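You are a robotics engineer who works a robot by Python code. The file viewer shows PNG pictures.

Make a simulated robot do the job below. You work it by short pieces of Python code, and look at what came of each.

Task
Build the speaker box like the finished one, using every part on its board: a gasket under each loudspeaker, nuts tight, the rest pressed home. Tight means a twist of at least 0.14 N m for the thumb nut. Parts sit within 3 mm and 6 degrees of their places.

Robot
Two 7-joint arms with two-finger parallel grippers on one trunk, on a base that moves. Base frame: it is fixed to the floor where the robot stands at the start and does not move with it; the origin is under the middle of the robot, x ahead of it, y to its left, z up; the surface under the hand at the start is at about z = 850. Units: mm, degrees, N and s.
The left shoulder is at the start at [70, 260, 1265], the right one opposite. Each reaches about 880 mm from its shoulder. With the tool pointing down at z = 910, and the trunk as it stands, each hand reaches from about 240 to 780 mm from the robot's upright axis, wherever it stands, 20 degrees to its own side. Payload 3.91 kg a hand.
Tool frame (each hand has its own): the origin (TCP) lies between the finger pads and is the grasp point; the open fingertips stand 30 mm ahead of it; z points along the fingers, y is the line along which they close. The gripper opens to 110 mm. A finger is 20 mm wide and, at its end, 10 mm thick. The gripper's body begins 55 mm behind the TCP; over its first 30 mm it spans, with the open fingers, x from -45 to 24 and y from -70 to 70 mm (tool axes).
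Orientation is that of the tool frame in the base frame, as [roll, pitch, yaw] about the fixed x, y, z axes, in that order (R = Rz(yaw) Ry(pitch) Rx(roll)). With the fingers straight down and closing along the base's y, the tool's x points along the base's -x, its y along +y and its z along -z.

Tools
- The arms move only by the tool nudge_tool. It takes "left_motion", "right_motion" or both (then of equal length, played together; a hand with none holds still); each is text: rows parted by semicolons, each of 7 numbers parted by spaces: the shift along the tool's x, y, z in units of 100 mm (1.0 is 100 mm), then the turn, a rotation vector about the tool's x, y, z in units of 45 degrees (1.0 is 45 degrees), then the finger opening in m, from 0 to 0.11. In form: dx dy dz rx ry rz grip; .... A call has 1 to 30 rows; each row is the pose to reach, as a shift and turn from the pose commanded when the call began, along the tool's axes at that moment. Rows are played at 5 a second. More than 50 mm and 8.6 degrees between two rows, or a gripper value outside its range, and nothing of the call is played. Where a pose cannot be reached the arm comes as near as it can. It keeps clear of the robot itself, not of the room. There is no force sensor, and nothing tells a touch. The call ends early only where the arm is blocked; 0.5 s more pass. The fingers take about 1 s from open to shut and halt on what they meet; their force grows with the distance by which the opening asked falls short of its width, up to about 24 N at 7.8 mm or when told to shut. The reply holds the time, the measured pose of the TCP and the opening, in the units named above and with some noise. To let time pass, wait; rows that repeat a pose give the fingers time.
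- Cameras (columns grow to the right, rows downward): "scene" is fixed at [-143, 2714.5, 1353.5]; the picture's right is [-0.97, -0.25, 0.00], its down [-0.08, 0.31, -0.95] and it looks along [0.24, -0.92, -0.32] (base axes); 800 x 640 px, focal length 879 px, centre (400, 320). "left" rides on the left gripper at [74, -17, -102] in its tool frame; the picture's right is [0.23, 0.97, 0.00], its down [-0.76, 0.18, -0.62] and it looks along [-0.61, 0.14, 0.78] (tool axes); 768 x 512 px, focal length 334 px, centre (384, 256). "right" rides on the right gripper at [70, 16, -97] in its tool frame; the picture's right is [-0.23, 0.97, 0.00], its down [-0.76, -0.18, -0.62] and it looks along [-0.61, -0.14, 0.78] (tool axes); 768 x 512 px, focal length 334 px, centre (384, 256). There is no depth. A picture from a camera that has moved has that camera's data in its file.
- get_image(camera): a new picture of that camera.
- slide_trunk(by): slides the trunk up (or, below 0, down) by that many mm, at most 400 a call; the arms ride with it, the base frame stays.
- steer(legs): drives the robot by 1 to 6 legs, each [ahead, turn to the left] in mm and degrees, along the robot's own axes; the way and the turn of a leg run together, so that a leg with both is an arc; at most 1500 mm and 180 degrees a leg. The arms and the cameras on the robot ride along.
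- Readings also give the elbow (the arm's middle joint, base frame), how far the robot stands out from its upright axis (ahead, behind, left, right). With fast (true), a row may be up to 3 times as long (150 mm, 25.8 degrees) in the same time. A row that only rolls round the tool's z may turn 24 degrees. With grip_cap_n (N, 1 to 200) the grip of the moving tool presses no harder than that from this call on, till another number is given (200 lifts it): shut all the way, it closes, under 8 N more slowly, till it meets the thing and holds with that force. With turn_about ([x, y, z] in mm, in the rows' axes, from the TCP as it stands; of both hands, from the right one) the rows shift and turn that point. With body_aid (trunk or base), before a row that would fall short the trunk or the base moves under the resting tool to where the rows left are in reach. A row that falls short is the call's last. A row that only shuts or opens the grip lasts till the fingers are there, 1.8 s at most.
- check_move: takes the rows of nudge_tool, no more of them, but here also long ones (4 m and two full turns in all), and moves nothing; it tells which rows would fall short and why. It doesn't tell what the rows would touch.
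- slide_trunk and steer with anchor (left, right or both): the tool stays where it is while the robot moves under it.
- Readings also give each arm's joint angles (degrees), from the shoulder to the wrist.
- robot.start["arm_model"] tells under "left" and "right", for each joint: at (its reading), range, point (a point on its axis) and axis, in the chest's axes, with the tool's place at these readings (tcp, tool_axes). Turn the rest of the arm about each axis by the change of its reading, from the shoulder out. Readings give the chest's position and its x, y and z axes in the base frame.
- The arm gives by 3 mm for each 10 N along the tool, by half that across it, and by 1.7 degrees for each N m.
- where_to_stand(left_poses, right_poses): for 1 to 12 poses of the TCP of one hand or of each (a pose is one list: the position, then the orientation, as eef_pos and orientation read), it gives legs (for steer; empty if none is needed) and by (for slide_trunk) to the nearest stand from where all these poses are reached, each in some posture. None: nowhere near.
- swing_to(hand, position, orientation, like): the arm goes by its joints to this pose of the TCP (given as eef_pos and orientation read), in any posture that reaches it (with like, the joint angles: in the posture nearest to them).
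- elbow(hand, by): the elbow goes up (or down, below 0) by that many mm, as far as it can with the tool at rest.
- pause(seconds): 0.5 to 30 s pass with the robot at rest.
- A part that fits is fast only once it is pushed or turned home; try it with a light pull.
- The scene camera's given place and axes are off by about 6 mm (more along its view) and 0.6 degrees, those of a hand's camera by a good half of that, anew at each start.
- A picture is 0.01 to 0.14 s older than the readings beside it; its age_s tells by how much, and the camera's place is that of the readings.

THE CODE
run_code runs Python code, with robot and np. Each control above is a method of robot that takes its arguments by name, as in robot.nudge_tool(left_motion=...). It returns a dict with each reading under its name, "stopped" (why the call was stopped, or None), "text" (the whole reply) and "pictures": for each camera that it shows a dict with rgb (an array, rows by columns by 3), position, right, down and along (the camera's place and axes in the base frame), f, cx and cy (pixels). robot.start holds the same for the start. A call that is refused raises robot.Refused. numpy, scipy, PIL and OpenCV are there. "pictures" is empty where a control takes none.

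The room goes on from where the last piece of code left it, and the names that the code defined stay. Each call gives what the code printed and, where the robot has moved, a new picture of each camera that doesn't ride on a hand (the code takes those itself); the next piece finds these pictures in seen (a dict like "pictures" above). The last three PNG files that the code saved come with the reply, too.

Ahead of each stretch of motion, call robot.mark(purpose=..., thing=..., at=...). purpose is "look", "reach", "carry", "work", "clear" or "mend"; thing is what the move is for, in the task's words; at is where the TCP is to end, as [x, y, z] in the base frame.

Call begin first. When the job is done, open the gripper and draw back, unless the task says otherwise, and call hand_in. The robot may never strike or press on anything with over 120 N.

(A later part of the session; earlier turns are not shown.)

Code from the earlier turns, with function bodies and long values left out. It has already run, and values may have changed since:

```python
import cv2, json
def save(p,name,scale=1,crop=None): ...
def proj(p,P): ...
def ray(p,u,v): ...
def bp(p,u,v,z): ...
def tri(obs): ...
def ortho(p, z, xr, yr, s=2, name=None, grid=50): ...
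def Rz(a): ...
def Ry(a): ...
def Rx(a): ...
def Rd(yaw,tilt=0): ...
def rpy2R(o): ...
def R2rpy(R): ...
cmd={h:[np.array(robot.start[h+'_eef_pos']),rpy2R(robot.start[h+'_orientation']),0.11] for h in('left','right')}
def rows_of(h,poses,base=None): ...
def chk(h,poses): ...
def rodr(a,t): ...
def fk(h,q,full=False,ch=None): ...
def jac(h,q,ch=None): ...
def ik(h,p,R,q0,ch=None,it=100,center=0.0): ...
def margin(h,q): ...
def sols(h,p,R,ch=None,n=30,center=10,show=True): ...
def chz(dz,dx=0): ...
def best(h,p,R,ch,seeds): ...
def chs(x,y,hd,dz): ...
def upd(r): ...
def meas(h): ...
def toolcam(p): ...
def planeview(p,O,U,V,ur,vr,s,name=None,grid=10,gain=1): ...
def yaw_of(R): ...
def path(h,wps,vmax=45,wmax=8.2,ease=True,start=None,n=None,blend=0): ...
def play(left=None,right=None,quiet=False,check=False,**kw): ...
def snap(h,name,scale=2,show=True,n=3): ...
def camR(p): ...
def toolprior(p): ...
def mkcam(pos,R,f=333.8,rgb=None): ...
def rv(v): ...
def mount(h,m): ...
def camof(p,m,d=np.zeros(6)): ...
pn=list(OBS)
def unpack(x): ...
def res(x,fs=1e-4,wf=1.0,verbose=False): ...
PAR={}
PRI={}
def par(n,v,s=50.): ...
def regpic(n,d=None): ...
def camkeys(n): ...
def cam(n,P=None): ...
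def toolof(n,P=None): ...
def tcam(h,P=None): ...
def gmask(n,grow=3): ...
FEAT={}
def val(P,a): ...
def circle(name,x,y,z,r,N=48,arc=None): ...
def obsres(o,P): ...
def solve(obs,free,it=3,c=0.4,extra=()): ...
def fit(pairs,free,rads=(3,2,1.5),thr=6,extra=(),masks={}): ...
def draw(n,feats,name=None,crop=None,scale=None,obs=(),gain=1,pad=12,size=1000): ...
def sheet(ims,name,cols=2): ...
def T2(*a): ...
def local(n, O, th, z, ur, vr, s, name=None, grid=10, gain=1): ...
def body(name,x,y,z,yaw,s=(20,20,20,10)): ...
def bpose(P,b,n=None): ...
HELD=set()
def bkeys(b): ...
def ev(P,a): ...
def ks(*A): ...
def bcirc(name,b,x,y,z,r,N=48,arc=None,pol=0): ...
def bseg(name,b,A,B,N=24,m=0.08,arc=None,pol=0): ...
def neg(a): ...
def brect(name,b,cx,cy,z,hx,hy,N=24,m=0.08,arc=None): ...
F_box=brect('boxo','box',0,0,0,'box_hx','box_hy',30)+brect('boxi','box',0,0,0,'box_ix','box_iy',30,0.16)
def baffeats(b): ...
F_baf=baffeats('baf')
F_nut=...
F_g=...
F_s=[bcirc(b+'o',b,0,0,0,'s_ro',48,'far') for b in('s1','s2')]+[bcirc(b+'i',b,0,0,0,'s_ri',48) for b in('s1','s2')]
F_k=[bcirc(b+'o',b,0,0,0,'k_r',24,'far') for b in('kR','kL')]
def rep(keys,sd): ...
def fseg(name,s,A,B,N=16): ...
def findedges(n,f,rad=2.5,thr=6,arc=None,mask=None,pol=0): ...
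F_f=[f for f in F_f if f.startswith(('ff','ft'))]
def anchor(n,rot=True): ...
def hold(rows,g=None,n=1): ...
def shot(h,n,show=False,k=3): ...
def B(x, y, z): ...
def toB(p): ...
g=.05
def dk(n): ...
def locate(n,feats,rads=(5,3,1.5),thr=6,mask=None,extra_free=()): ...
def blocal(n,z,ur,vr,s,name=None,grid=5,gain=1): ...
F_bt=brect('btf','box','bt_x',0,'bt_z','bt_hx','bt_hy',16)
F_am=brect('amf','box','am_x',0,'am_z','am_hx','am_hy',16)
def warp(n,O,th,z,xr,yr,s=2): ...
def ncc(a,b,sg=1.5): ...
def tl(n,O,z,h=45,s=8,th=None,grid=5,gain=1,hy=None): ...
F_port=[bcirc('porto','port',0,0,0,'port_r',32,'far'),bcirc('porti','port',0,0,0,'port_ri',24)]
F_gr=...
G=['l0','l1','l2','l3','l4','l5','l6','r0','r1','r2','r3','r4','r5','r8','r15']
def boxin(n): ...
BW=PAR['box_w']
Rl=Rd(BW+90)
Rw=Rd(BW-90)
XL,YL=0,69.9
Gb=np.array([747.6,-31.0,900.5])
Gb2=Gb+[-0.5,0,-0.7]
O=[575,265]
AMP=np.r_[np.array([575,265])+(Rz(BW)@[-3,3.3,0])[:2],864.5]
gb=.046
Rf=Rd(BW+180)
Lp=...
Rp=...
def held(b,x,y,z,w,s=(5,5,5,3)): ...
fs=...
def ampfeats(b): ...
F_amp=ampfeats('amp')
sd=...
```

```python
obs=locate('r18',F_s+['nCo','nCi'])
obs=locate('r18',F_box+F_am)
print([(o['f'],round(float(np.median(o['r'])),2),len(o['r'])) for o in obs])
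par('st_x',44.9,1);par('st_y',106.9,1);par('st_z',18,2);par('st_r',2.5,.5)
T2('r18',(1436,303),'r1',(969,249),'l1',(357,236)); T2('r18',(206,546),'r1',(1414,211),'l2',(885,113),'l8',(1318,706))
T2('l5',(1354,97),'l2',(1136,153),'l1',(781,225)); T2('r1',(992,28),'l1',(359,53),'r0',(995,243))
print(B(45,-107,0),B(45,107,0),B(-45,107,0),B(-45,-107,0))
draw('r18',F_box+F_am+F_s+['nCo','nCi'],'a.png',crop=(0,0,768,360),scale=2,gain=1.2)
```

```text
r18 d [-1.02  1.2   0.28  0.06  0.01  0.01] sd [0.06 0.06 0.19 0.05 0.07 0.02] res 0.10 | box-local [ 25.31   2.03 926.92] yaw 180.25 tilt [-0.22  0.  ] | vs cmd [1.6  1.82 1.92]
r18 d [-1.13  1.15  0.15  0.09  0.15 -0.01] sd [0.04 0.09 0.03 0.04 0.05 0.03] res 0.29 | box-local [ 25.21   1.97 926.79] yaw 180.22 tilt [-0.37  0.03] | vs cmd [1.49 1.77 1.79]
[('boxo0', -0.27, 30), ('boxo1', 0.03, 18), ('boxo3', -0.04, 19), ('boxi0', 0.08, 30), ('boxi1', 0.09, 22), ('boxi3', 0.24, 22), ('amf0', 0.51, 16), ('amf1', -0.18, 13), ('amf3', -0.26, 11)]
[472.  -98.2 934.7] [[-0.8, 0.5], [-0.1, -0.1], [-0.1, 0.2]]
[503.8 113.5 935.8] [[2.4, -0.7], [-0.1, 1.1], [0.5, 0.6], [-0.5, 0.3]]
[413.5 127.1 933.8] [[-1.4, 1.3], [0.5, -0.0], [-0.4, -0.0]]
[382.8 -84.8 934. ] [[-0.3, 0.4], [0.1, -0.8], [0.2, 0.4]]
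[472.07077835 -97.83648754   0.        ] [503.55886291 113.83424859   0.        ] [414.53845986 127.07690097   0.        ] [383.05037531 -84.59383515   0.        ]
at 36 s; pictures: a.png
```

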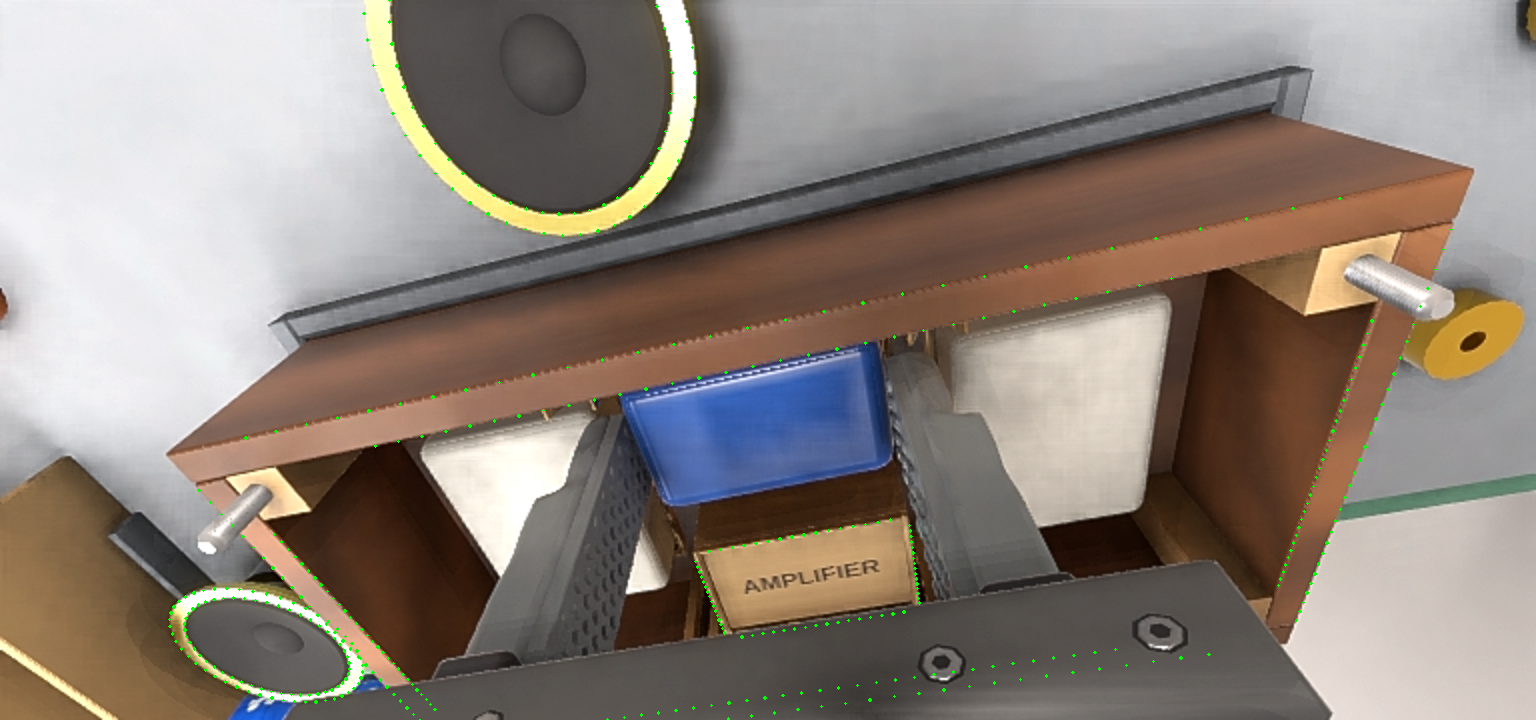

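```python
obs=locate('r18',F_box+F_am+F_s+['nCo','nCi']); anchor('r18'); anchor('l8')
X,Y=24.0,0.1
Rp=[(B(X,Y,z),Rf,gb) for z in (920,913,909,905.5,902.5)]
Ga=np.array([PAR['amp_x'],PAR['amp_y'],899.6]); Ra=Rd(PAR['amp_w']+180)
Lp=[(Ga+[0,0,z],Ra,.056) for z in (38,20,8,2,0)]
robot.mark(purpose='work',thing='battery: press home (left hand reaches for the amplifier)',at=list(B(X,Y,907)))
play(Lp,Rp)
shot('right','r19'); shot('left','l9')
obs=locate('r19',F_box+F_am+F_s+['nCo','nCi']); obs=locate('l9',F_box+F_s+F_g+['kLo']+F_amp)
o3,sd=fit([('r19',f) for f in fs[:4]],bkeys('hb'),rads=(3,2,1.5),thr=3); rep(PAR,sd)
sheet([draw('r19',[],crop=(270,150,490,330),scale=3.6,gain=1.5),draw('l9',[],crop=(280,120,500,300),scale=3.6)],'a.png',2)
```

```text
r18 d [-1.04  1.22  0.23  0.06  0.04  0.01] sd [0.02 0.04 0.02 0.01 0.04 0.01] res 0.19 | box-local [ 25.29   2.05 926.87] yaw 180.24 tilt [-0.25  0.  ] | vs cmd [1.58 1.83 1.87]
anchor right [1.58 1.83 1.87] [0.   0.25 0.25]
anchor left [ 0.28  0.01 -0.94] [ 0.08 -0.24  0.16]
left t 37.3 pos [571.4 268.6 901.7] err [-0.8  0.1  2.1] rot err [-0.07  0.21  0.19] yaw 171.8 grip 55.7 q [94.5, 35.0, -120.4, 106.7, -62.2, -3.9, -28.6]
right t 37.3 pos [465.9   9.3 909.2] err [-1.2 -1.9  6.7] rot err [-0.17 -0.48 -0.24] yaw 171.3 grip 59.4 q [92.4, -6.2, -113.7, 108.0, -66.8, -5.2, 31.4]
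r19 d [ 0.12  0.54 -0.07 -0.02  0.16 -0.04] sd [0.02 0.04 0.02 0.02 0.04 0.01] res 0.24 | box-local [ 24.22  -0.55 908.78] yaw 179.70 tilt [ 0.32 -0.22] | vs cmd [ 0.12 -0.68  6.28]
l9 d [ 0.52  1.06  0.96 -0.08 -0.02 -0.  ] sd [0.08 0.05 0.11 0.07 0.08 0.06] res 0.17 | box-local [ 89.93 270.83 901.79] yaw 180.21 tilt [-0.17 -0.13] | vs cmd [-0.14  0.82  2.19]
hb_x -0.58(0.18), hb_y 0.11(0.06), hb_z -25.65(0.23), hb_w 90.07(0.24)
at 37 s; pictures: scene, a.png
```

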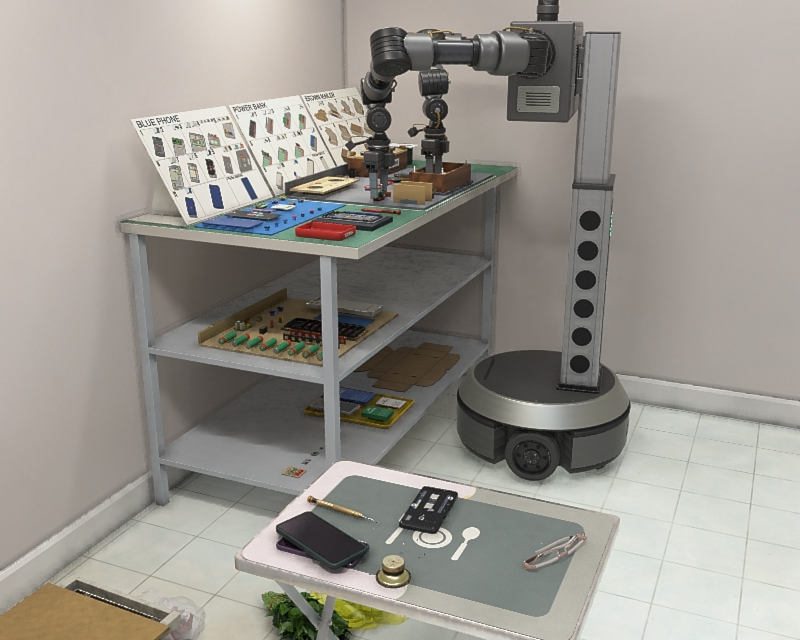

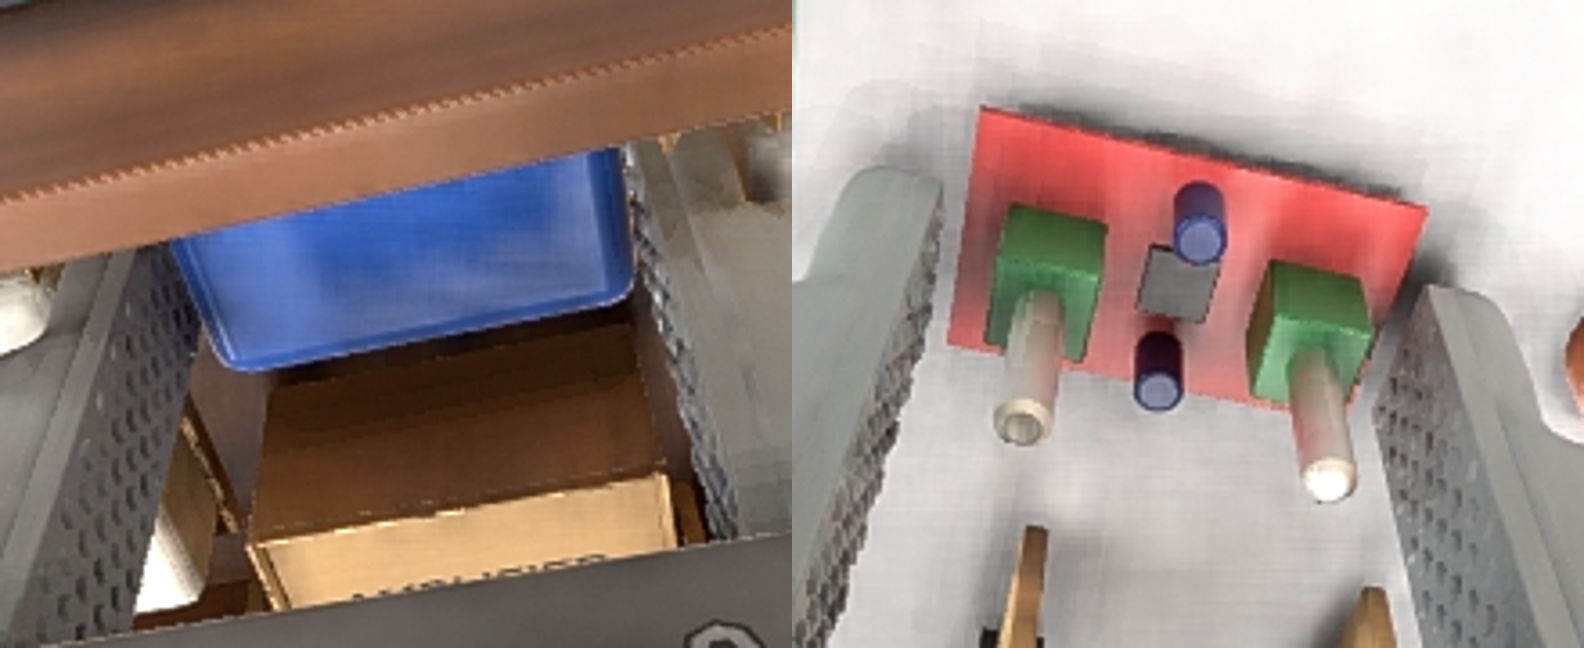

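```python
obs=locate('r17',F_g+['s2o','s2i']+F_baf+['nDo','nDi']+F_port+F_gr)
robot.mark(purpose='work',thing='battery: light pull',at=list(B(X,Y,911)))
play(None,[(B(X,Y,z),Rf,gb) for z in (907.5,908.5,910,911.5)],grip_cap_n=1.2)
shot('right','r20'); obs=locate('r20',F_box+F_am+F_s+['nCo','nCi'])
o3,sd=fit([('r20',f) for f in fs[:4]],bkeys('hb'),rads=(5,3,2,1.5),thr=3); rep(PAR,sd)
sheet([draw('r19',[],crop=(270,150,490,330),scale=3.6,gain=1.5),draw('r20',[],crop=(270,150,490,330),scale=3.6,gain=1.5)],'a.png',2)
```

```text
r17 d [-1.15  0.22  0.84 -0.12  0.01 -0.06] sd [0.05 0.06 0.07 0.04 0.03 0.02] res 0.14 | box-local [308.47   0.04 900.95] yaw -90.30 tilt [ 0.35 -0.24] | vs cmd [1.32 0.27 1.15]
right t 38.5 pos [466.4  10.1 909.8] err [-0.7 -1.1 -1.7] rot err [ 0.04 -0.41 -0.14] yaw 171.4 grip 59.9 q [92.6, -6.0, -113.4, 108.7, -66.8, -5.4, 31.9]
r20 d [-0.84 -0.07  0.48  0.11 -0.   -0.04] sd [0.02 0.04 0.02 0.02 0.04 0.01] res 0.25 | box-local [ 23.51  -0.61 910.2 ] yaw 179.78 tilt [0.39 0.13] | vs cmd [-0.58 -0.63 -1.3 ]
hb_x -0.55(0.15), hb_y 0.09(0.05), hb_z -24.33(0.18), hb_w 89.74(0.22)
at 38 s; pictures: scene, a.png
```

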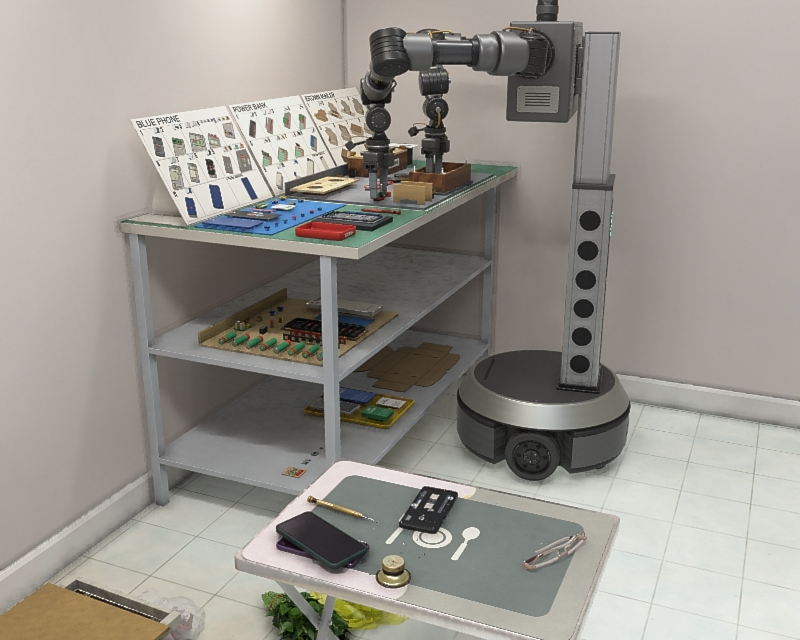

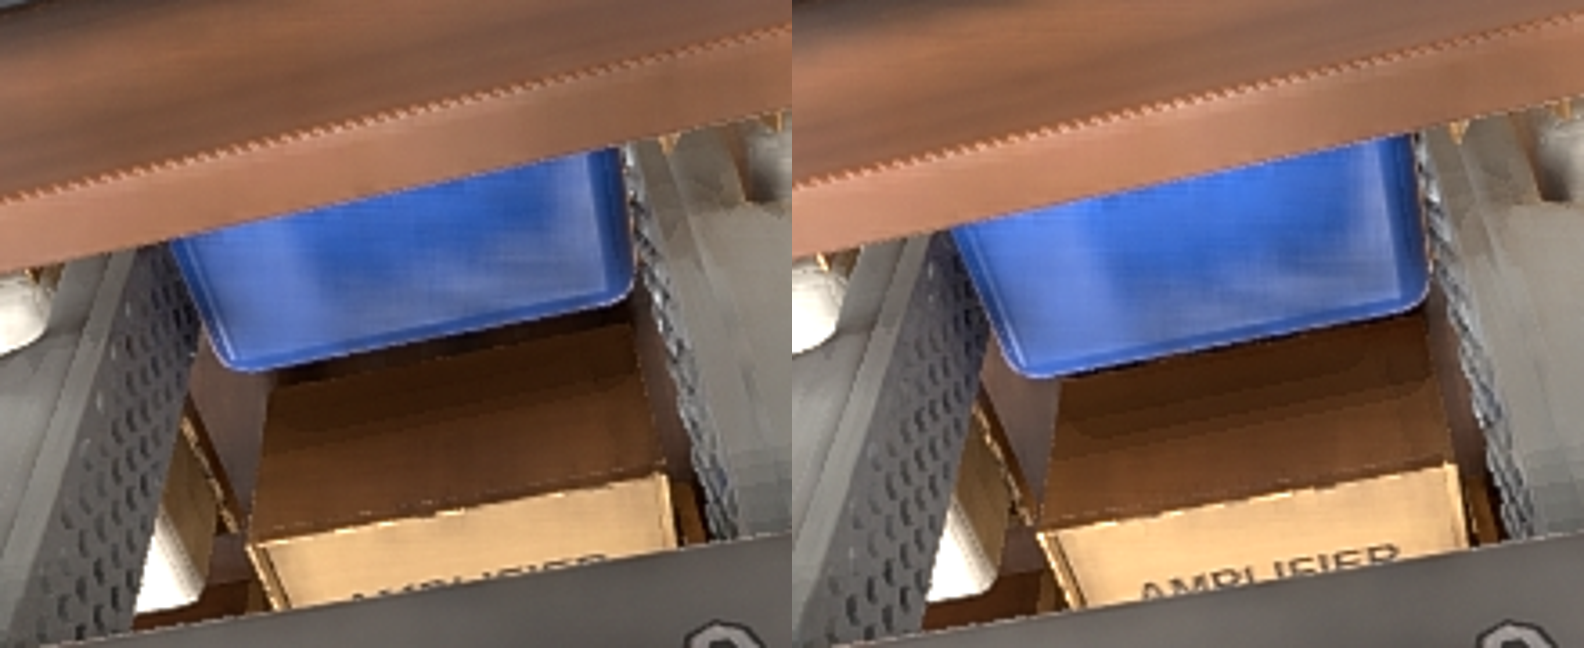

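```python
anchor('l9')
X,Y=24.3,0.4
Rp=[(B(X,Y,z),Rf,gb) for z in (916,920,915,910,905.5,902.5)]
Ga2=Ga+[0,0,0.5]
Lp=[(Ga2,Ra,.056),(Ga2,Ra,.034)]
robot.mark(purpose='work',thing='battery: press home (left hand grips the amplifier)',at=list(B(X,Y,907)))
play(Lp,Rp,grip_cap_n=200)
shot('right','r21'); obs=locate('r21',F_box+F_am+F_s+['nCo','nCi'])
o3,sd=fit([('r21',f) for f in fs[:4]],bkeys('hb'),rads=(5,3,2,1.5),thr=3); rep(PAR,sd)
shot('left','l10'); obs=locate('l10',F_box+F_s+F_g+['kLo'])
held('ha',0,0,865.6-toolof('l10')[0][2],0); F_ha=ampfeats('ha')
o4,sd=fit([('l10',f) for f in F_ha],bkeys('ha'),rads=(4,2.5,1.5,1.2)); rep(PAR,sd)
sheet([draw('r21',[],crop=(270,150,490,330),scale=3.6,gain=1.5),draw('l10',F_ha,crop=(280,120,500,300),scale=3.6)],'a.png',2)
```

```text
anchor left [-0.14  0.82  2.19] [-0.13  0.17  0.15]
left t 39.8 pos [571.7 268.1 898.8] err [-0.5 -0.4 -1.3] rot err [-0.17  0.23 -0.31] yaw 171.3 grip 42.9 q [94.3, 34.9, -120.4, 106.5, -62.1, -4.0, -29.2]
right t 39.8 pos [467.    9.9 907.8] err [-0.4 -1.5  5.3] rot err [ 0.12 -0.52 -0.14] yaw 171.4 grip 59.1 q [92.0, -6.0, -113.6, 108.1, -66.8, -5.8, 31.4]
r21 d [-0.96  0.46 -0.5   0.01  0.08 -0.06] sd [0.02 0.04 0.02 0.01 0.04 0.01] res 0.25 | box-local [ 23.54  -0.58 907.07] yaw 179.74 tilt [0.42 0.16] | vs cmd [-0.9  -0.86  4.57]
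hb_x -0.63(0.17), hb_y 0.12(0.06), hb_z -24.20(0.21), hb_w 89.67(0.23)
l10 d [ 0.71 -0.35 -0.31  0.04 -0.01  0.04] sd [0.24 0.2  0.36 0.07 0.09 0.08] res 0.09 | box-local [ 90.32 269.48 898.88] yaw 179.76 tilt [-0.26 -0.08] | vs cmd [ 0.04 -0.57 -1.22]
ha_x 1.10(0.17), ha_y 0.20(0.07), ha_z -33.28(0.32), ha_w 0.48(0.16)
at 40 s; pictures: scene, a.png
```

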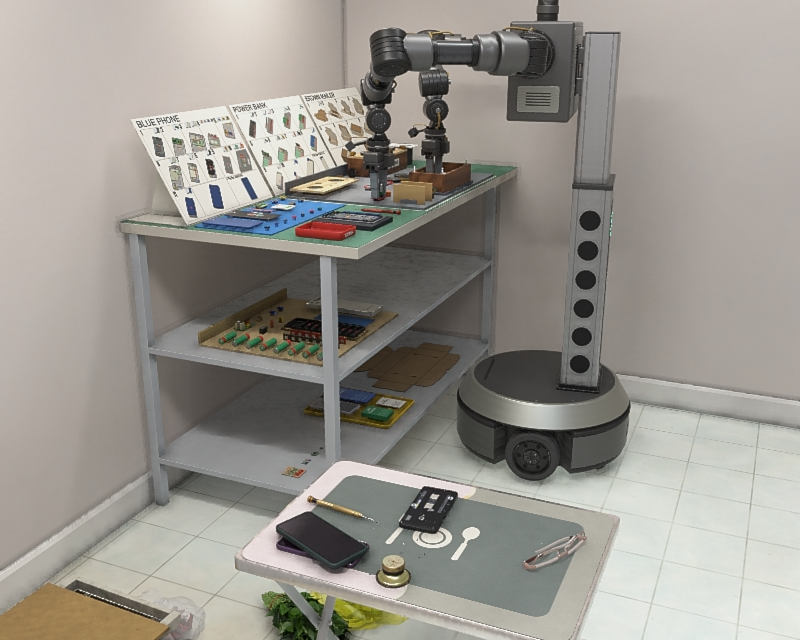

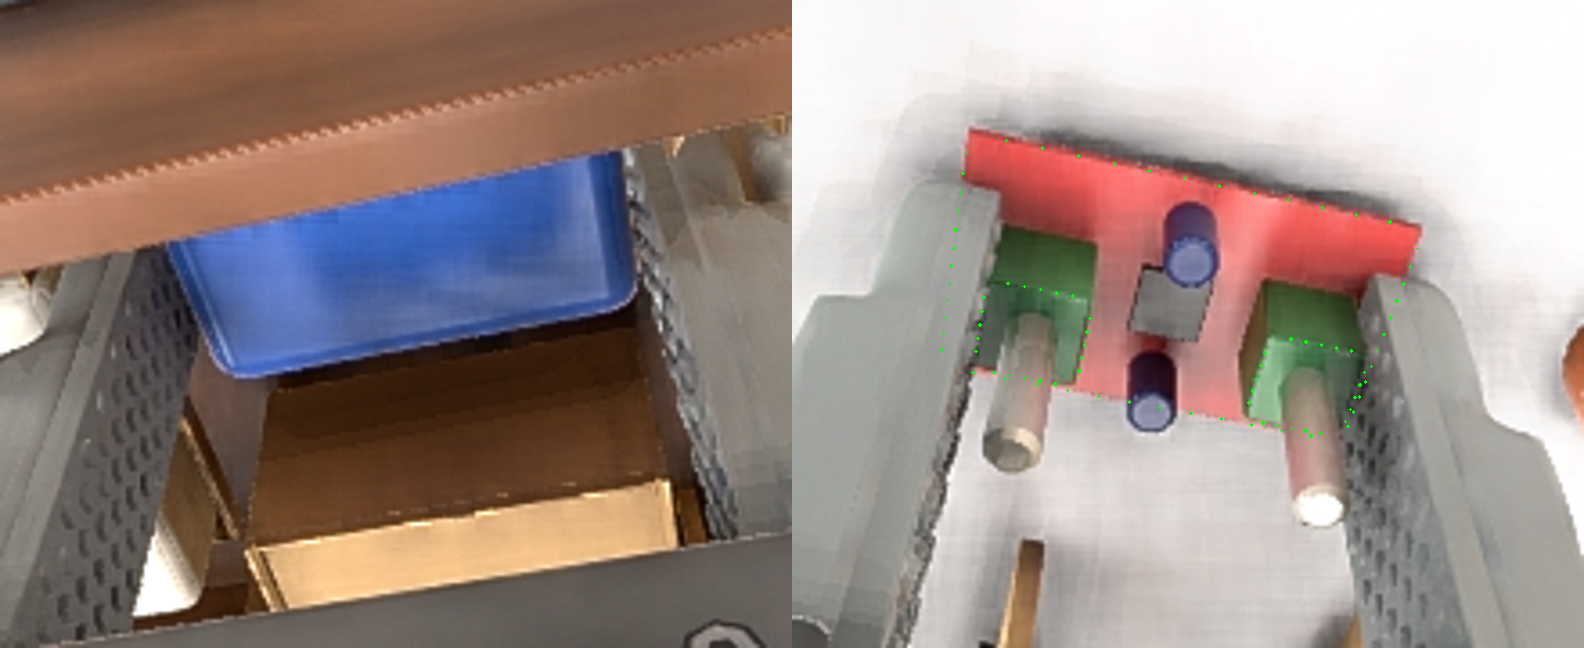

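```python
robot.mark(purpose='clear',thing='battery',at=list(B(X,Y,985)))
play(None,[(B(X,Y,906.3),Rf,gb),(B(X,Y,906.3),Rf,.064)])
NB=np.array([PAR['nB_x'],PAR['nB_y'],0])
Rp=[(B(X,Y,914),Rf,.064),(B(X,Y,935),Rf,.064),(B(X,Y,965),Rf,.064)]
Rp+=path('right',[(B(X,-12,990),Rd(BW-176),.064),([470,-150,1000],Rd(-150),.05),([*NB[:2],985],Rd(-95),.04),([*NB[:2],950],Rd(-70),.036)],start=Rp[-1],vmax=40,blend=.7)
ga=.034; Ra2=Rd(BW+180-0.48); XA,YA=-25.8,0.2
Lp=[(Ga2,Ra,ga)]*3+[(Ga2+[0,0,6],Ra,ga),(Ga2+[0,0,25],Ra,ga)]
Lp+=path('left',[([566,258,985],Ra2,ga),(B(XA+4,YA+12,992),Ra2,ga),(B(XA,YA,975),Ra2,ga),(B(XA,YA,943),Ra2,ga)],start=Lp[-1],vmax=33,blend=.6)
print(len(Lp),len(Rp)); print(np.round([np.r_[l[0],r[0],yaw_of(r[1])] for l,r in zip(Lp,Rp)])); r=play(Lp,Rp,check=True)
```

```text
right t 40.6 pos [466.9  10.6 904.8] err [-0.5 -0.8 -1.5] rot err [ 0.04 -0.41 -0.14] yaw 171.4 grip 64.1 q [91.8, -6.1, -113.7, 108.0, -66.7, -5.9, 31.3]
19 20
[[ 572.  268.  900.  467.   11.  914.  172.]
 [ 572.  268.  900.  467.   11.  935.  172.]
 [ 572.  268.  900.  467.   11.  965.  172.]
 [ 572.  268.  906.  466.    2.  980.  174.]
 [ 572.  268.  925.  466.  -26.  992. -179.]
 [ 571.  266.  940.  467.  -60.  994. -171.]
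 [ 567.  260.  970.  468.  -93.  996. -163.]
 [ 558.  245.  985.  469. -127.  998. -155.]
 [ 542.  219.  986.  470. -152.  999. -148.]
 [ 526.  193.  987.  471. -167.  997. -140.]
 [ 509.  167.  988.  471. -180.  995. -132.]
 [ 493.  141.  989.  471. -193.  993. -124.]
 [ 477.  116.  989.  472. -206.  991. -117.]
 [ 461.   90.  990.  472. -219.  989. -109.]
 [ 445.   64.  991.  473. -232.  987. -101.]
 [ 429.   38.  990.  473. -241.  982.  -94.]
 [ 419.   22.  974.  473. -243.  972.  -86.]
 [ 418.   19.  954.  473. -243.  961.  -78.]
 [ 418.   19.  943.  473. -243.  954.  -73.]]
check: every row is in reach
at 41 s; pictures: scene
```

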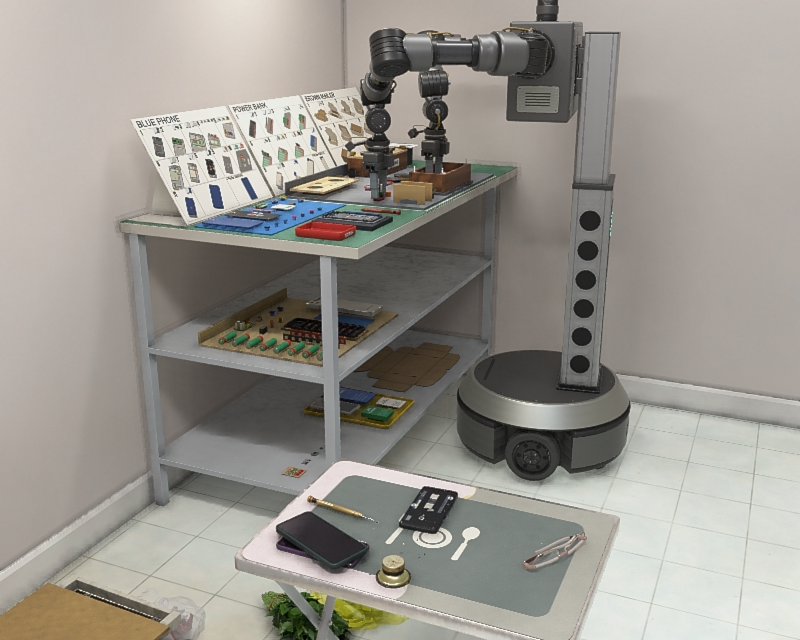

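```python
robot.mark(purpose='carry',thing='amplifier (right hand clears toward the thumb nuts)',at=list(B(XA,YA,943)))
play(Lp,Rp)
shot('left','l11',True); shot('right','r22',True)
def heldmask(n,b,boxes,grow=2):
    o,R=bpose(PAR,b,n); m=np.zeros((512,768),np.uint8); c=cam(n)
    for xr,yr,zr in boxes:
        pts=o+np.array([[x,y,z] for x in xr for y in yr for z in zr],float)@R.T
        cv2.fillConvexPoly(m,cv2.convexHull(np.round(proj(c,pts)).astype(np.int32)),1)
    return cv2.dilate(m,np.ones((2*grow+1,2*grow+1),np.uint8))>0
AMPBOX=[((-16,16),(-27,27),(-1.6,0)),((-6,6),(-22,22),(0,14)),((-3,3),(-19,19),(0,36))]
obs=locate('l11',F_box+F_am+F_s+F_nut,mask=heldmask('l11','ha',AMPBOX))
o4,sd=fit([('l11',f) for f in F_ha],bkeys('ha'),rads=(3,1.5,1.2)); rep(PAR,sd)
draw('l11',F_ha+F_am+F_box,'a.png',crop=(260,80,520,300),scale=5)
```

```text
left t 45.1 pos [418.4  18.5 939.7] err [ 0.6 -0.1 -3.3] rot err [-0.28  0.15 -0.36] yaw 170.7 grip 42.9 q [96.0, -4.3, -110.2, 123.8, -69.2, -6.2, 26.6]
right t 45.1 pos [ 470.7 -244.3  948.8] err [-2.1 -1.3 -1.2] rot err [ 0.26 -0.12 -0.3 ] yaw -70.3 grip 36.3 q [99.0, 36.5, -116.5, 133.8, -69.3, -9.2, -105.8]
l11 d [-1.05  0.34  0.27  0.14 -0.09  0.06] sd [0.03 0.06 0.02 0.02 0.04 0.01] res 0.28 | box-local [-26.17  -0.29 940.4 ] yaw 179.20 tilt [-0.1  -0.06] | vs cmd [-0.43 -0.43 -2.6 ]
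ha_x 1.12(0.18), ha_y 0.02(0.08), ha_z -33.47(0.34), ha_w 0.59(0.17)
at 45 s; pictures: scene, l11.png, r22.png, a.png
```

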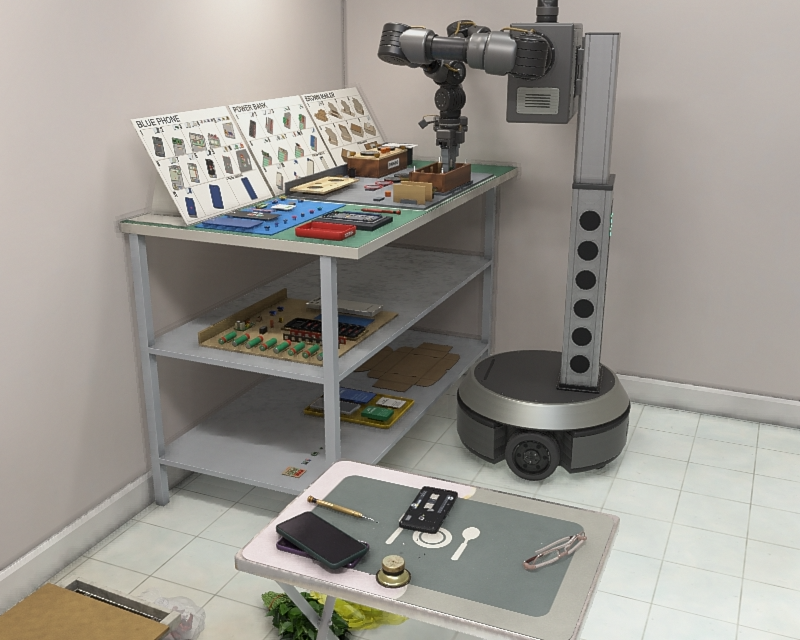

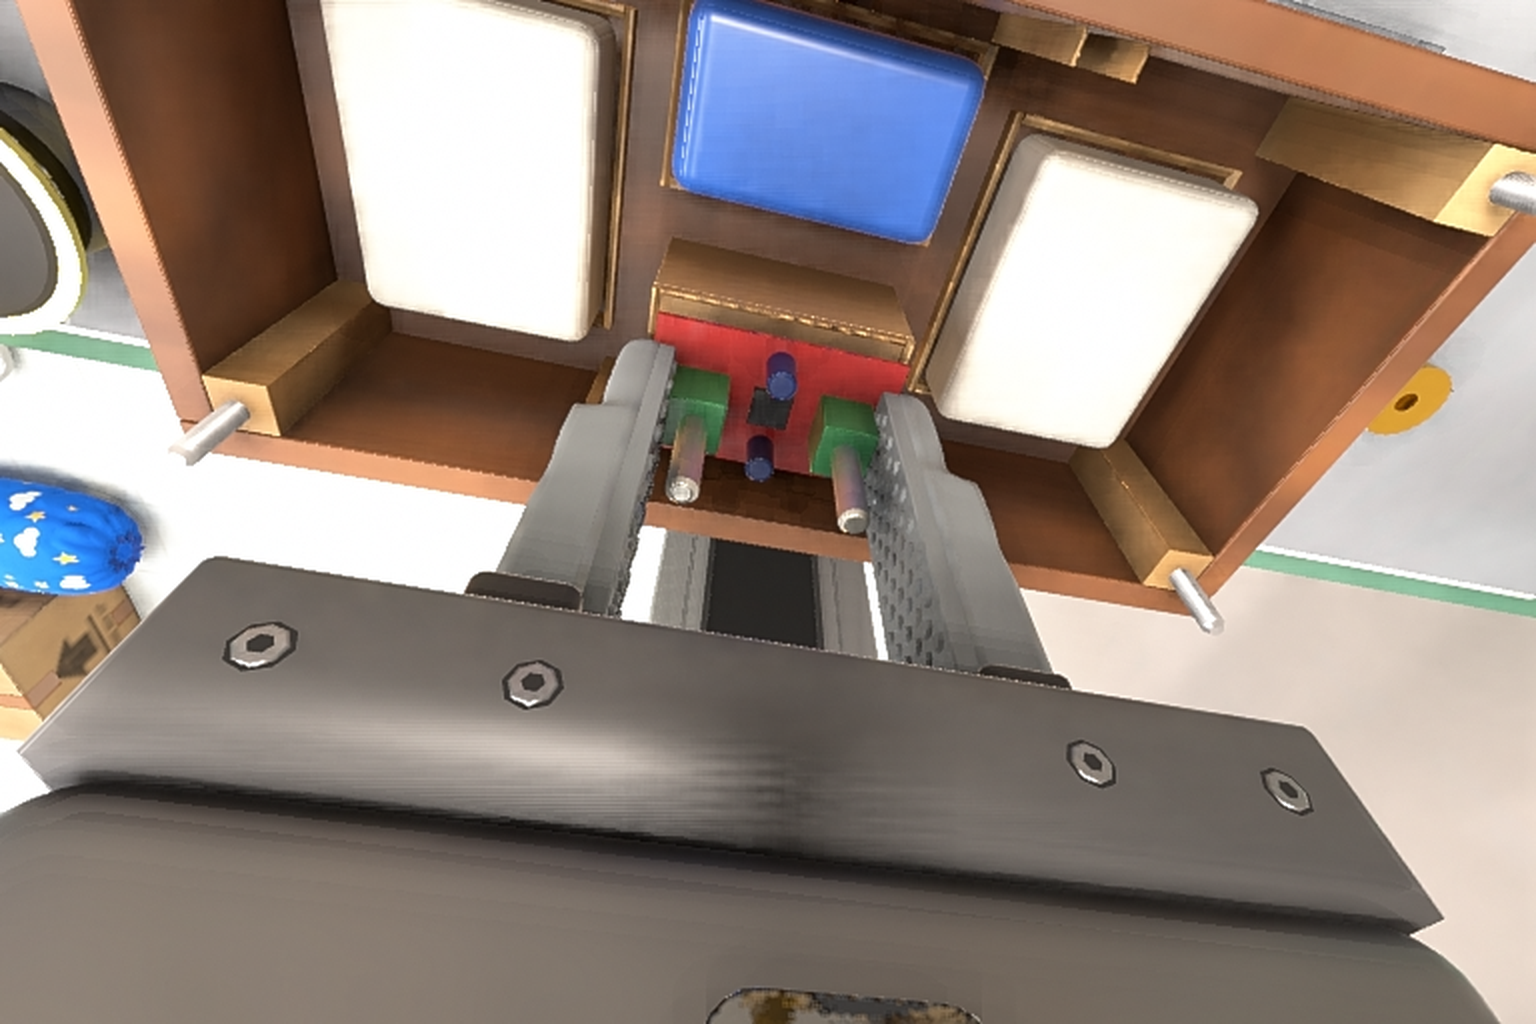

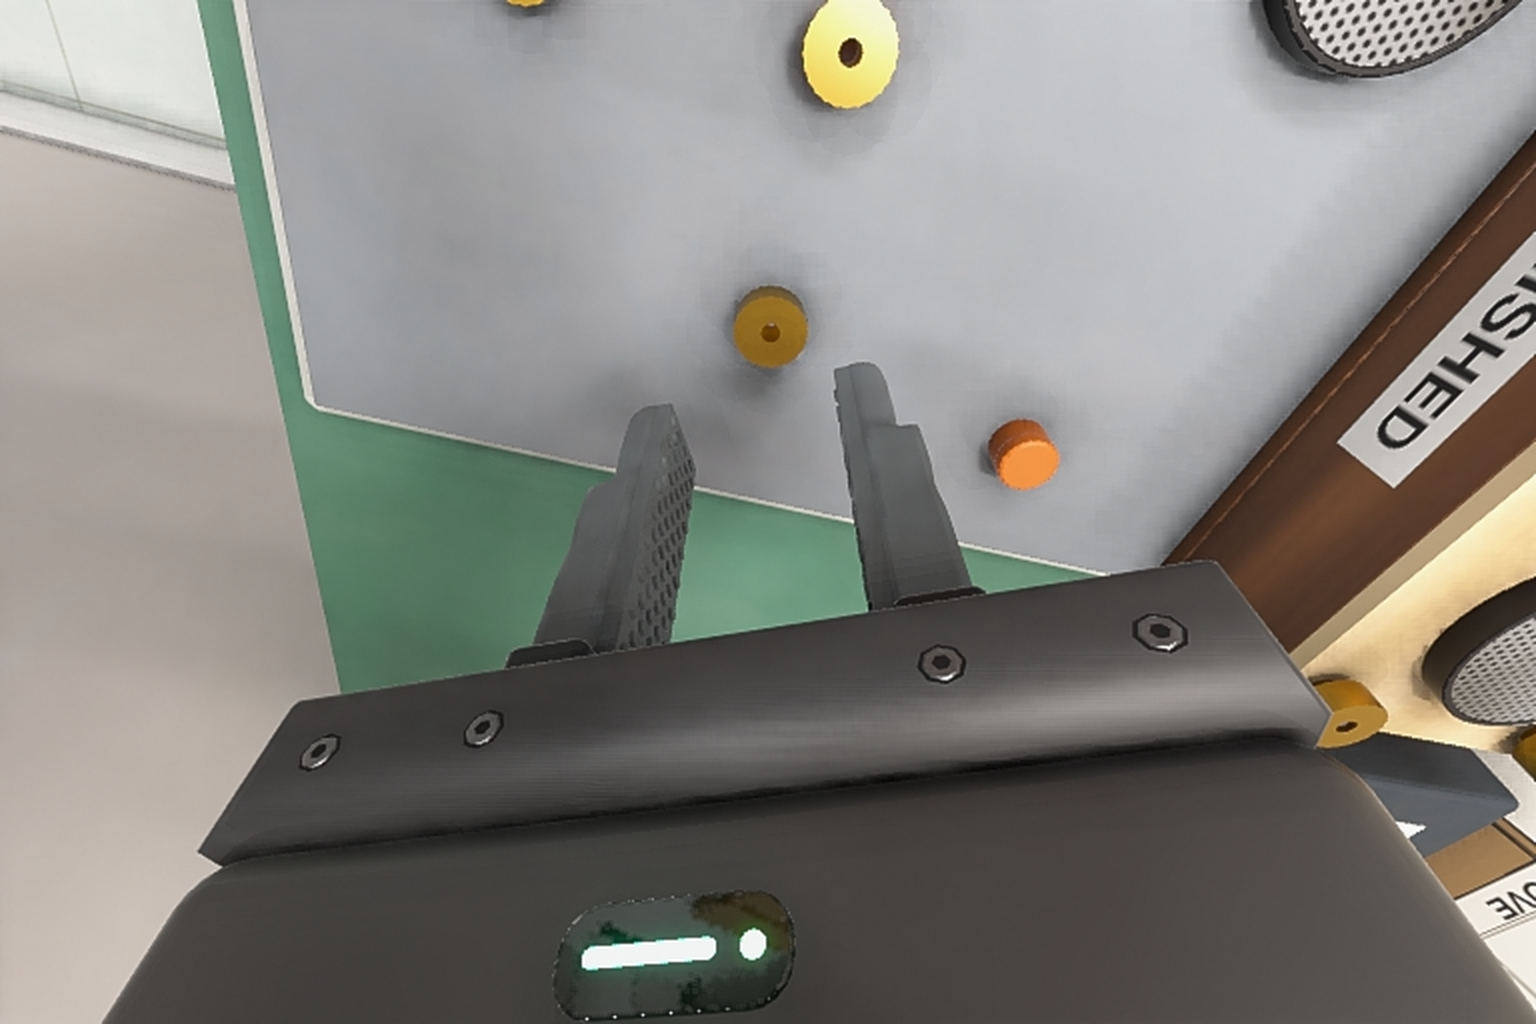

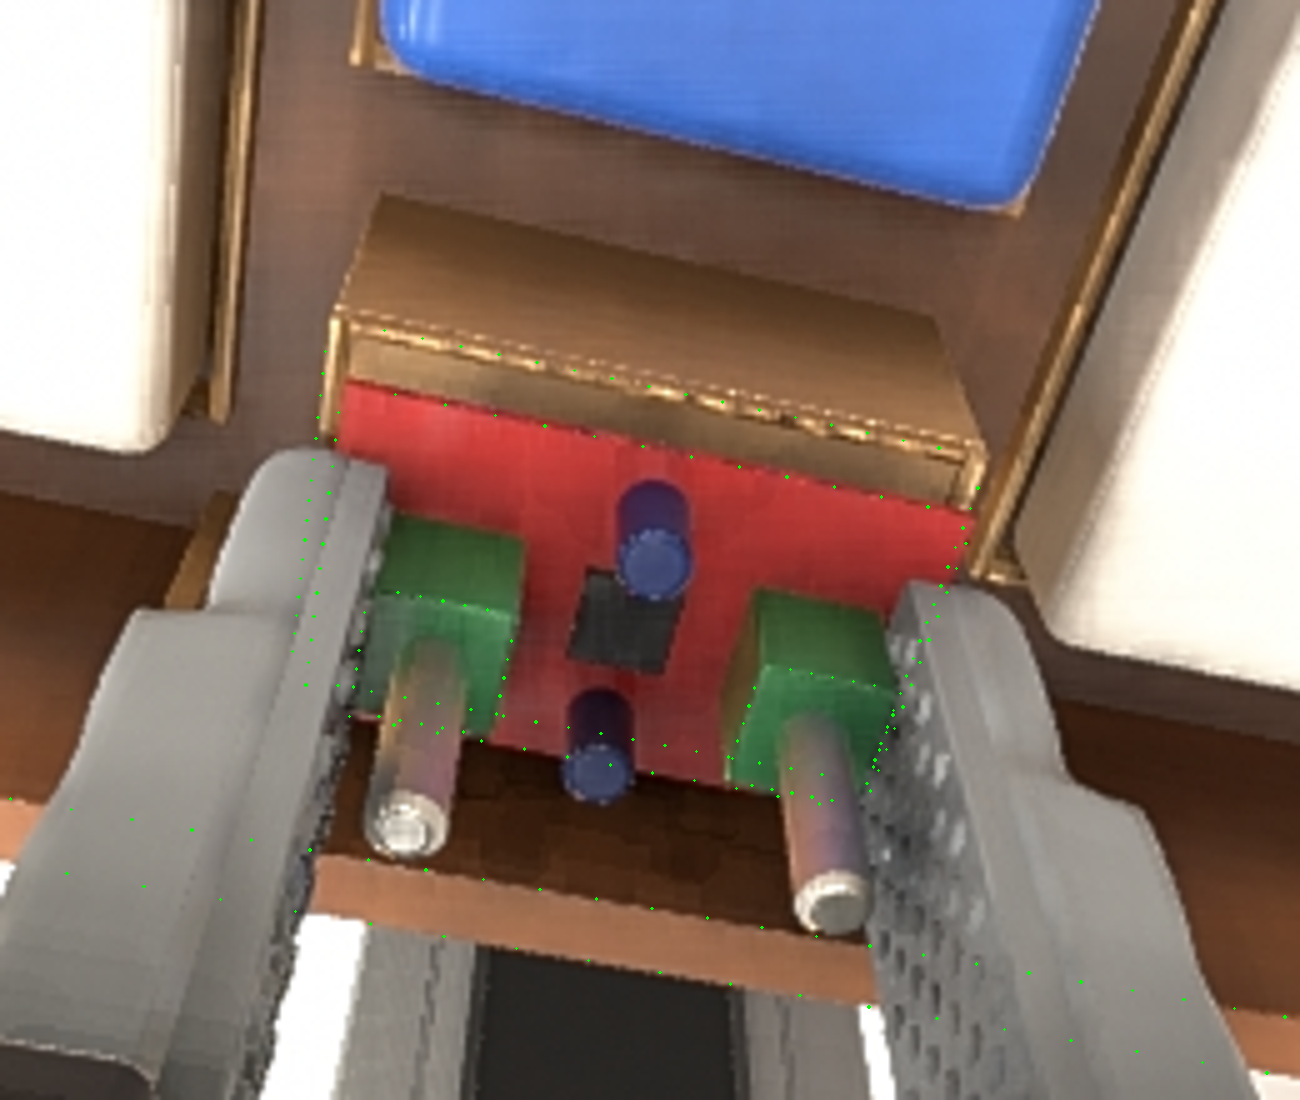

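```python
print([(o['f'],round(float(np.median(o['r'])),2),len(o['r'])) for o in obs])
MASK={'l11':heldmask('l11','ha',AMPBOX)}
locate('r22',F_nut+['kRo']+F_gr)
G2=G+['r18','l8','l11','r22','r16']
def boxin(n): return F_bt+F_am if n in('l0','l1','r0','r1','r5','r8','l6') else (F_am if n in('r18','l11') else [])
pairs=[(n,f) for n in G2 for f in F_box+F_baf+F_nut+F_g+F_s+F_k+F_port+F_gr+boxin(n) if not(n=='l5' and f=='kLo') and not (n=='r18' and f in('boxo2','boxi2','nAo','nAi'))]+[(n,f) for n in pn+['r15'] for f in F_f]
free=[k for f in set(f for n,f in pairs) for k in FEAT[f]['keys'] if not(k.endswith('_w') and not k.startswith(('box','baf'))) and k!='f_xn']+[k for n in G2 for k in camkeys(n) if not k.endswith('m6')]
P_save=dict(PAR)
for fs_ in (0.02,1e-4):
    PAR.update(P_save)
    for h in('left','right'): PRI[h+'_m6']=(0,fs_)
    obs,sd=fit(pairs,free+['left_m6','right_m6'],rads=(2,1.5,1.2),masks=MASK)
    rep([k for k in PAR if ('_m' in k or k.startswith(('box','am_','bt_','f_')))],sd); print('f',PAR['left_m6'],PAR['right_m6'],sd['left_m6'])
    print(np.round([np.median(np.abs(np.concatenate([o['r'] for o in obs if o['n']==n]))) for n in G2],2))
    print([(o['f'],round(float(np.median(o['r'])),2),len(o['r'])) for o in obs if o['n']=='l11'])
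for n in G2: print(n,np.round([PAR[k] for k in dk(n)],2))
```

```text
[('boxo0', 0.37, 6), ('boxo1', 0.31, 20), ('boxo2', 0.04, 18), ('boxo3', 0.03, 25), ('boxi0', 0.06, 11), ('boxi1', -0.15, 24), ('boxi2', -0.02, 7), ('boxi3', -0.83, 30), ('amf0', 0.39, 15), ('amf1', -0.51, 4), ('s1o', 0.43, 3), ('s1i', 0.02, 14), ('nAo', 0.21, 12), ('nAi', 0.17, 12)]
r22 d [-0.27 -0.   -0.16 -0.01 -0.03 -0.05] sd [0.09 0.1  0.16 0.06 0.06 0.03] res 0.11 | box-local [  64.9  -252.33  948.23] yaw -61.88 tilt [0.18 0.24] | vs cmd [-2.47 -1.55 -1.77]
left_m0 -2.38(0.18), left_m1 1.44(0.10), left_m2 5.55(0.24), left_m3 -0.12(0.03), left_m4 -0.47(0.04), left_m5 -0.15(0.02), left_m6 -0.00(0.00), right_m0 8.84(0.19), right_m1 3.76(0.11), right_m2 -9.45(0.27), right_m3 -0.02(0.03), right_m4 -0.11(0.04), right_m5 -0.08(0.03), right_m6 -0.00(0.00), box_x 443.42(0.15), box_y 14.49(0.15), box_z 918.48(0.29), box_w -8.46(0.03), box_hx 57.80(0.04), box_hy 119.88(0.08), box_ix 50.26(0.04), box_iy 112.38(0.08), f_xf -9.55(0.21), f_dy 0.44(0.09), bt_x 24.02(0.03), bt_hx 20.62(0.03), bt_hy 32.76(0.05), bt_z -48.95(0.12), am_x -26.96(0.03), am_hx 17.91(0.02), am_hy 29.02(0.04), am_z -19.17(0.07)
f -0.00042492522186494573 -0.0020243309763418103 0.0006516912431979344
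[0.15 0.19 0.1  0.1  0.08 0.14 0.12 0.12 0.13 0.1  0.11 0.09 0.09 0.09 0.13 0.17 0.11 0.17 0.08 0.12]
[('boxo0', 0.12, 6), ('boxo1', 0.13, 20), ('boxo2', 0.27, 18), ('boxo3', 0.04, 25), ('boxi0', -0.06, 10), ('boxi1', -0.09, 24), ('boxi2', 0.16, 7), ('boxi3', -0.41, 29), ('nAo', -0.07, 12), ('nAi', 0.05, 12), ('s1o', 0.33, 3), ('s1i', 0.04, 14), ('amf0', 0.13, 13), ('amf1', -0.12, 4)]
left_m0 -2.31(0.17), left_m1 1.42(0.10), left_m2 5.48(0.23), left_m3 -0.12(0.03), left_m4 -0.47(0.04), left_m5 -0.15(0.02), left_m6 -0.00(0.00), right_m0 9.10(0.17), right_m1 3.78(0.11), right_m2 -9.70(0.25), right_m3 -0.03(0.03), right_m4 -0.10(0.04), right_m5 -0.08(0.03), right_m6 -0.00(0.00), box_x 443.48(0.15), box_y 14.50(0.15), box_z 918.53(0.29), box_w -8.45(0.03), box_hx 57.80(0.04), box_hy 119.86(0.08), box_ix 50.26(0.04), box_iy 112.36(0.07), f_xf -9.53(0.21), f_dy 0.45(0.09), bt_x 24.02(0.03), bt_hx 20.61(0.03), bt_hy 32.76(0.05), bt_z -48.93(0.12), am_x -26.97(0.03), am_hx 17.91(0.02), am_hy 29.01(0.04), am_z -19.18(0.07)
f -7.960787810347831e-06 -2.461467885869313e-05 9.884991775875227e-05
[0.15 0.19 0.1  0.1  0.08 0.13 0.12 0.12 0.13 0.11 0.11 0.09 0.09 0.09 0.13 0.17 0.11 0.17 0.09 0.12]
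[('boxo0', 0.13, 6), ('boxo1', 0.15, 20), ('boxo2', 0.25, 18), ('boxo3', 0.04, 25), ('boxi0', -0.05, 10), ('boxi1', -0.09, 24), ('boxi2', 0.13, 7), ('boxi3', -0.4, 29), ('nAo', -0.05, 12), ('nAi', 0.04, 12), ('s1o', 0.34, 3), ('s1i', 0.05, 14), ('amf0', 0.14, 13), ('amf1', -0.12, 4)]
l0 [-0.78 -0.61  0.1   0.08  0.    0.  ]
l1 [ 1.31  0.08 -0.28 -0.02  0.03 -0.  ]
l2 [ 0.01 -0.16  0.15  0.1   0.1  -0.05]
l3 [ 0.6  -0.79 -0.76 -0.02 -0.05  0.  ]
l4 [ 0.62  0.02  0.36 -0.01 -0.03 -0.02]
l5 [-0.22 -0.03 -0.07 -0.07  0.    0.17]
l6 [-0.38 -0.45  0.85  0.09 -0.04 -0.08]
r0 [-0.69  0.24  0.19  0.09 -0.02  0.04]
r1 [ 1.22 -0.21 -0.24  0.04  0.08 -0.  ]
r2 [ 0.14  0.5  -0.13  0.   -0.01  0.07]
r3 [ 0.28 -0.27  0.05  0.07  0.02  0.04]
r4 [-0.3  -0.75 -0.38  0.04 -0.04 -0.  ]
r5 [ 0.04  0.67 -0.39 -0.06 -0.02 -0.05]
r8 [-0.37  0.3  -0.48 -0.01 -0.03  0.01]
r15 [ 0.34  0.25  0.15  0.01  0.03 -0.  ]
r18 [-0.68  0.99  0.13  0.06  0.04  0.02]
l8 [ 0.09  0.04  0.15  0.1  -0.06 -0.05]
l11 [-0.63  0.35  0.18  0.07  0.01  0.08]
r22 [-0.27  0.03 -0.08 -0.01 -0.02 -0.04]
r16 [-0.32 -0.18  0.46 -0.05  0.1   0.01]
at 45 s; pictures: none, as the robot has not moved
```

```python
BW=PAR['box_w']; ZT=PAR['box_z']
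anchor('l11'); print(toB(cmd['left'][0]),yaw_of(cmd['left'][1])-BW)
XA,YA=-25.85,0.15; Ra2=Rd(BW+180-0.55)
robot.mark(purpose='work',thing='amplifier: press home',at=list(B(XA,YA,931)))
play([(B(XA,YA,z),Ra2,ga) for z in (937.5,934.5,931,927)])
def ampstate(n):
    shot('left',n); obs=locate(n,F_box+F_s+F_nut,mask=heldmask(n,'ha',AMPBOX),rads=(6,3,1.5))
    o4,sd=fit([(n,f) for f in F_ha],bkeys('ha'),rads=(4,2.5,1.5,1.2)); rep(PAR,sd)
    o,R=bpose(PAR,'ha',n); print('amp in box',np.round(toB(o),2),'yaw %.2f'%(np.degrees(np.arctan2(R[1,0],R[0,0]))-BW))
ampstate('l12')
draw('l12',[],'a.png',crop=(280,120,500,290),scale=5,gain=1.2)
```

```text
anchor left [-0.02 -0.42 -2.68] [-0.13  0.19 -0.3 ]
[-25.94431916  -0.12089137 940.31508578] 179.20404779374158
left t 46.3 pos [416.5  17.4 931.4] err [-1.4 -1.   4.4] rot err [-0.03 -0.2   0.2 ] yaw 171.2 grip 42.9 q [94.8, -4.6, -111.1, 123.0, -69.3, -7.6, 26.7]
l12 d [ 0.82  0.65 -0.01  0.05 -0.01  0.06] sd [0.03 0.06 0.02 0.02 0.04 0.02] res 0.20 | box-local [-25.8   -0.17 931.89] yaw 179.70 tilt [0.16 0.03] | vs cmd [ 0.   -0.32  4.89]
ha_x 0.12(0.15), ha_y -0.21(0.07), ha_z -32.06(0.28), ha_w 0.17(0.19)
amp in box [-25.83   0.07 899.83] yaw 179.87
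at 46 s; pictures: scene, a.png
```

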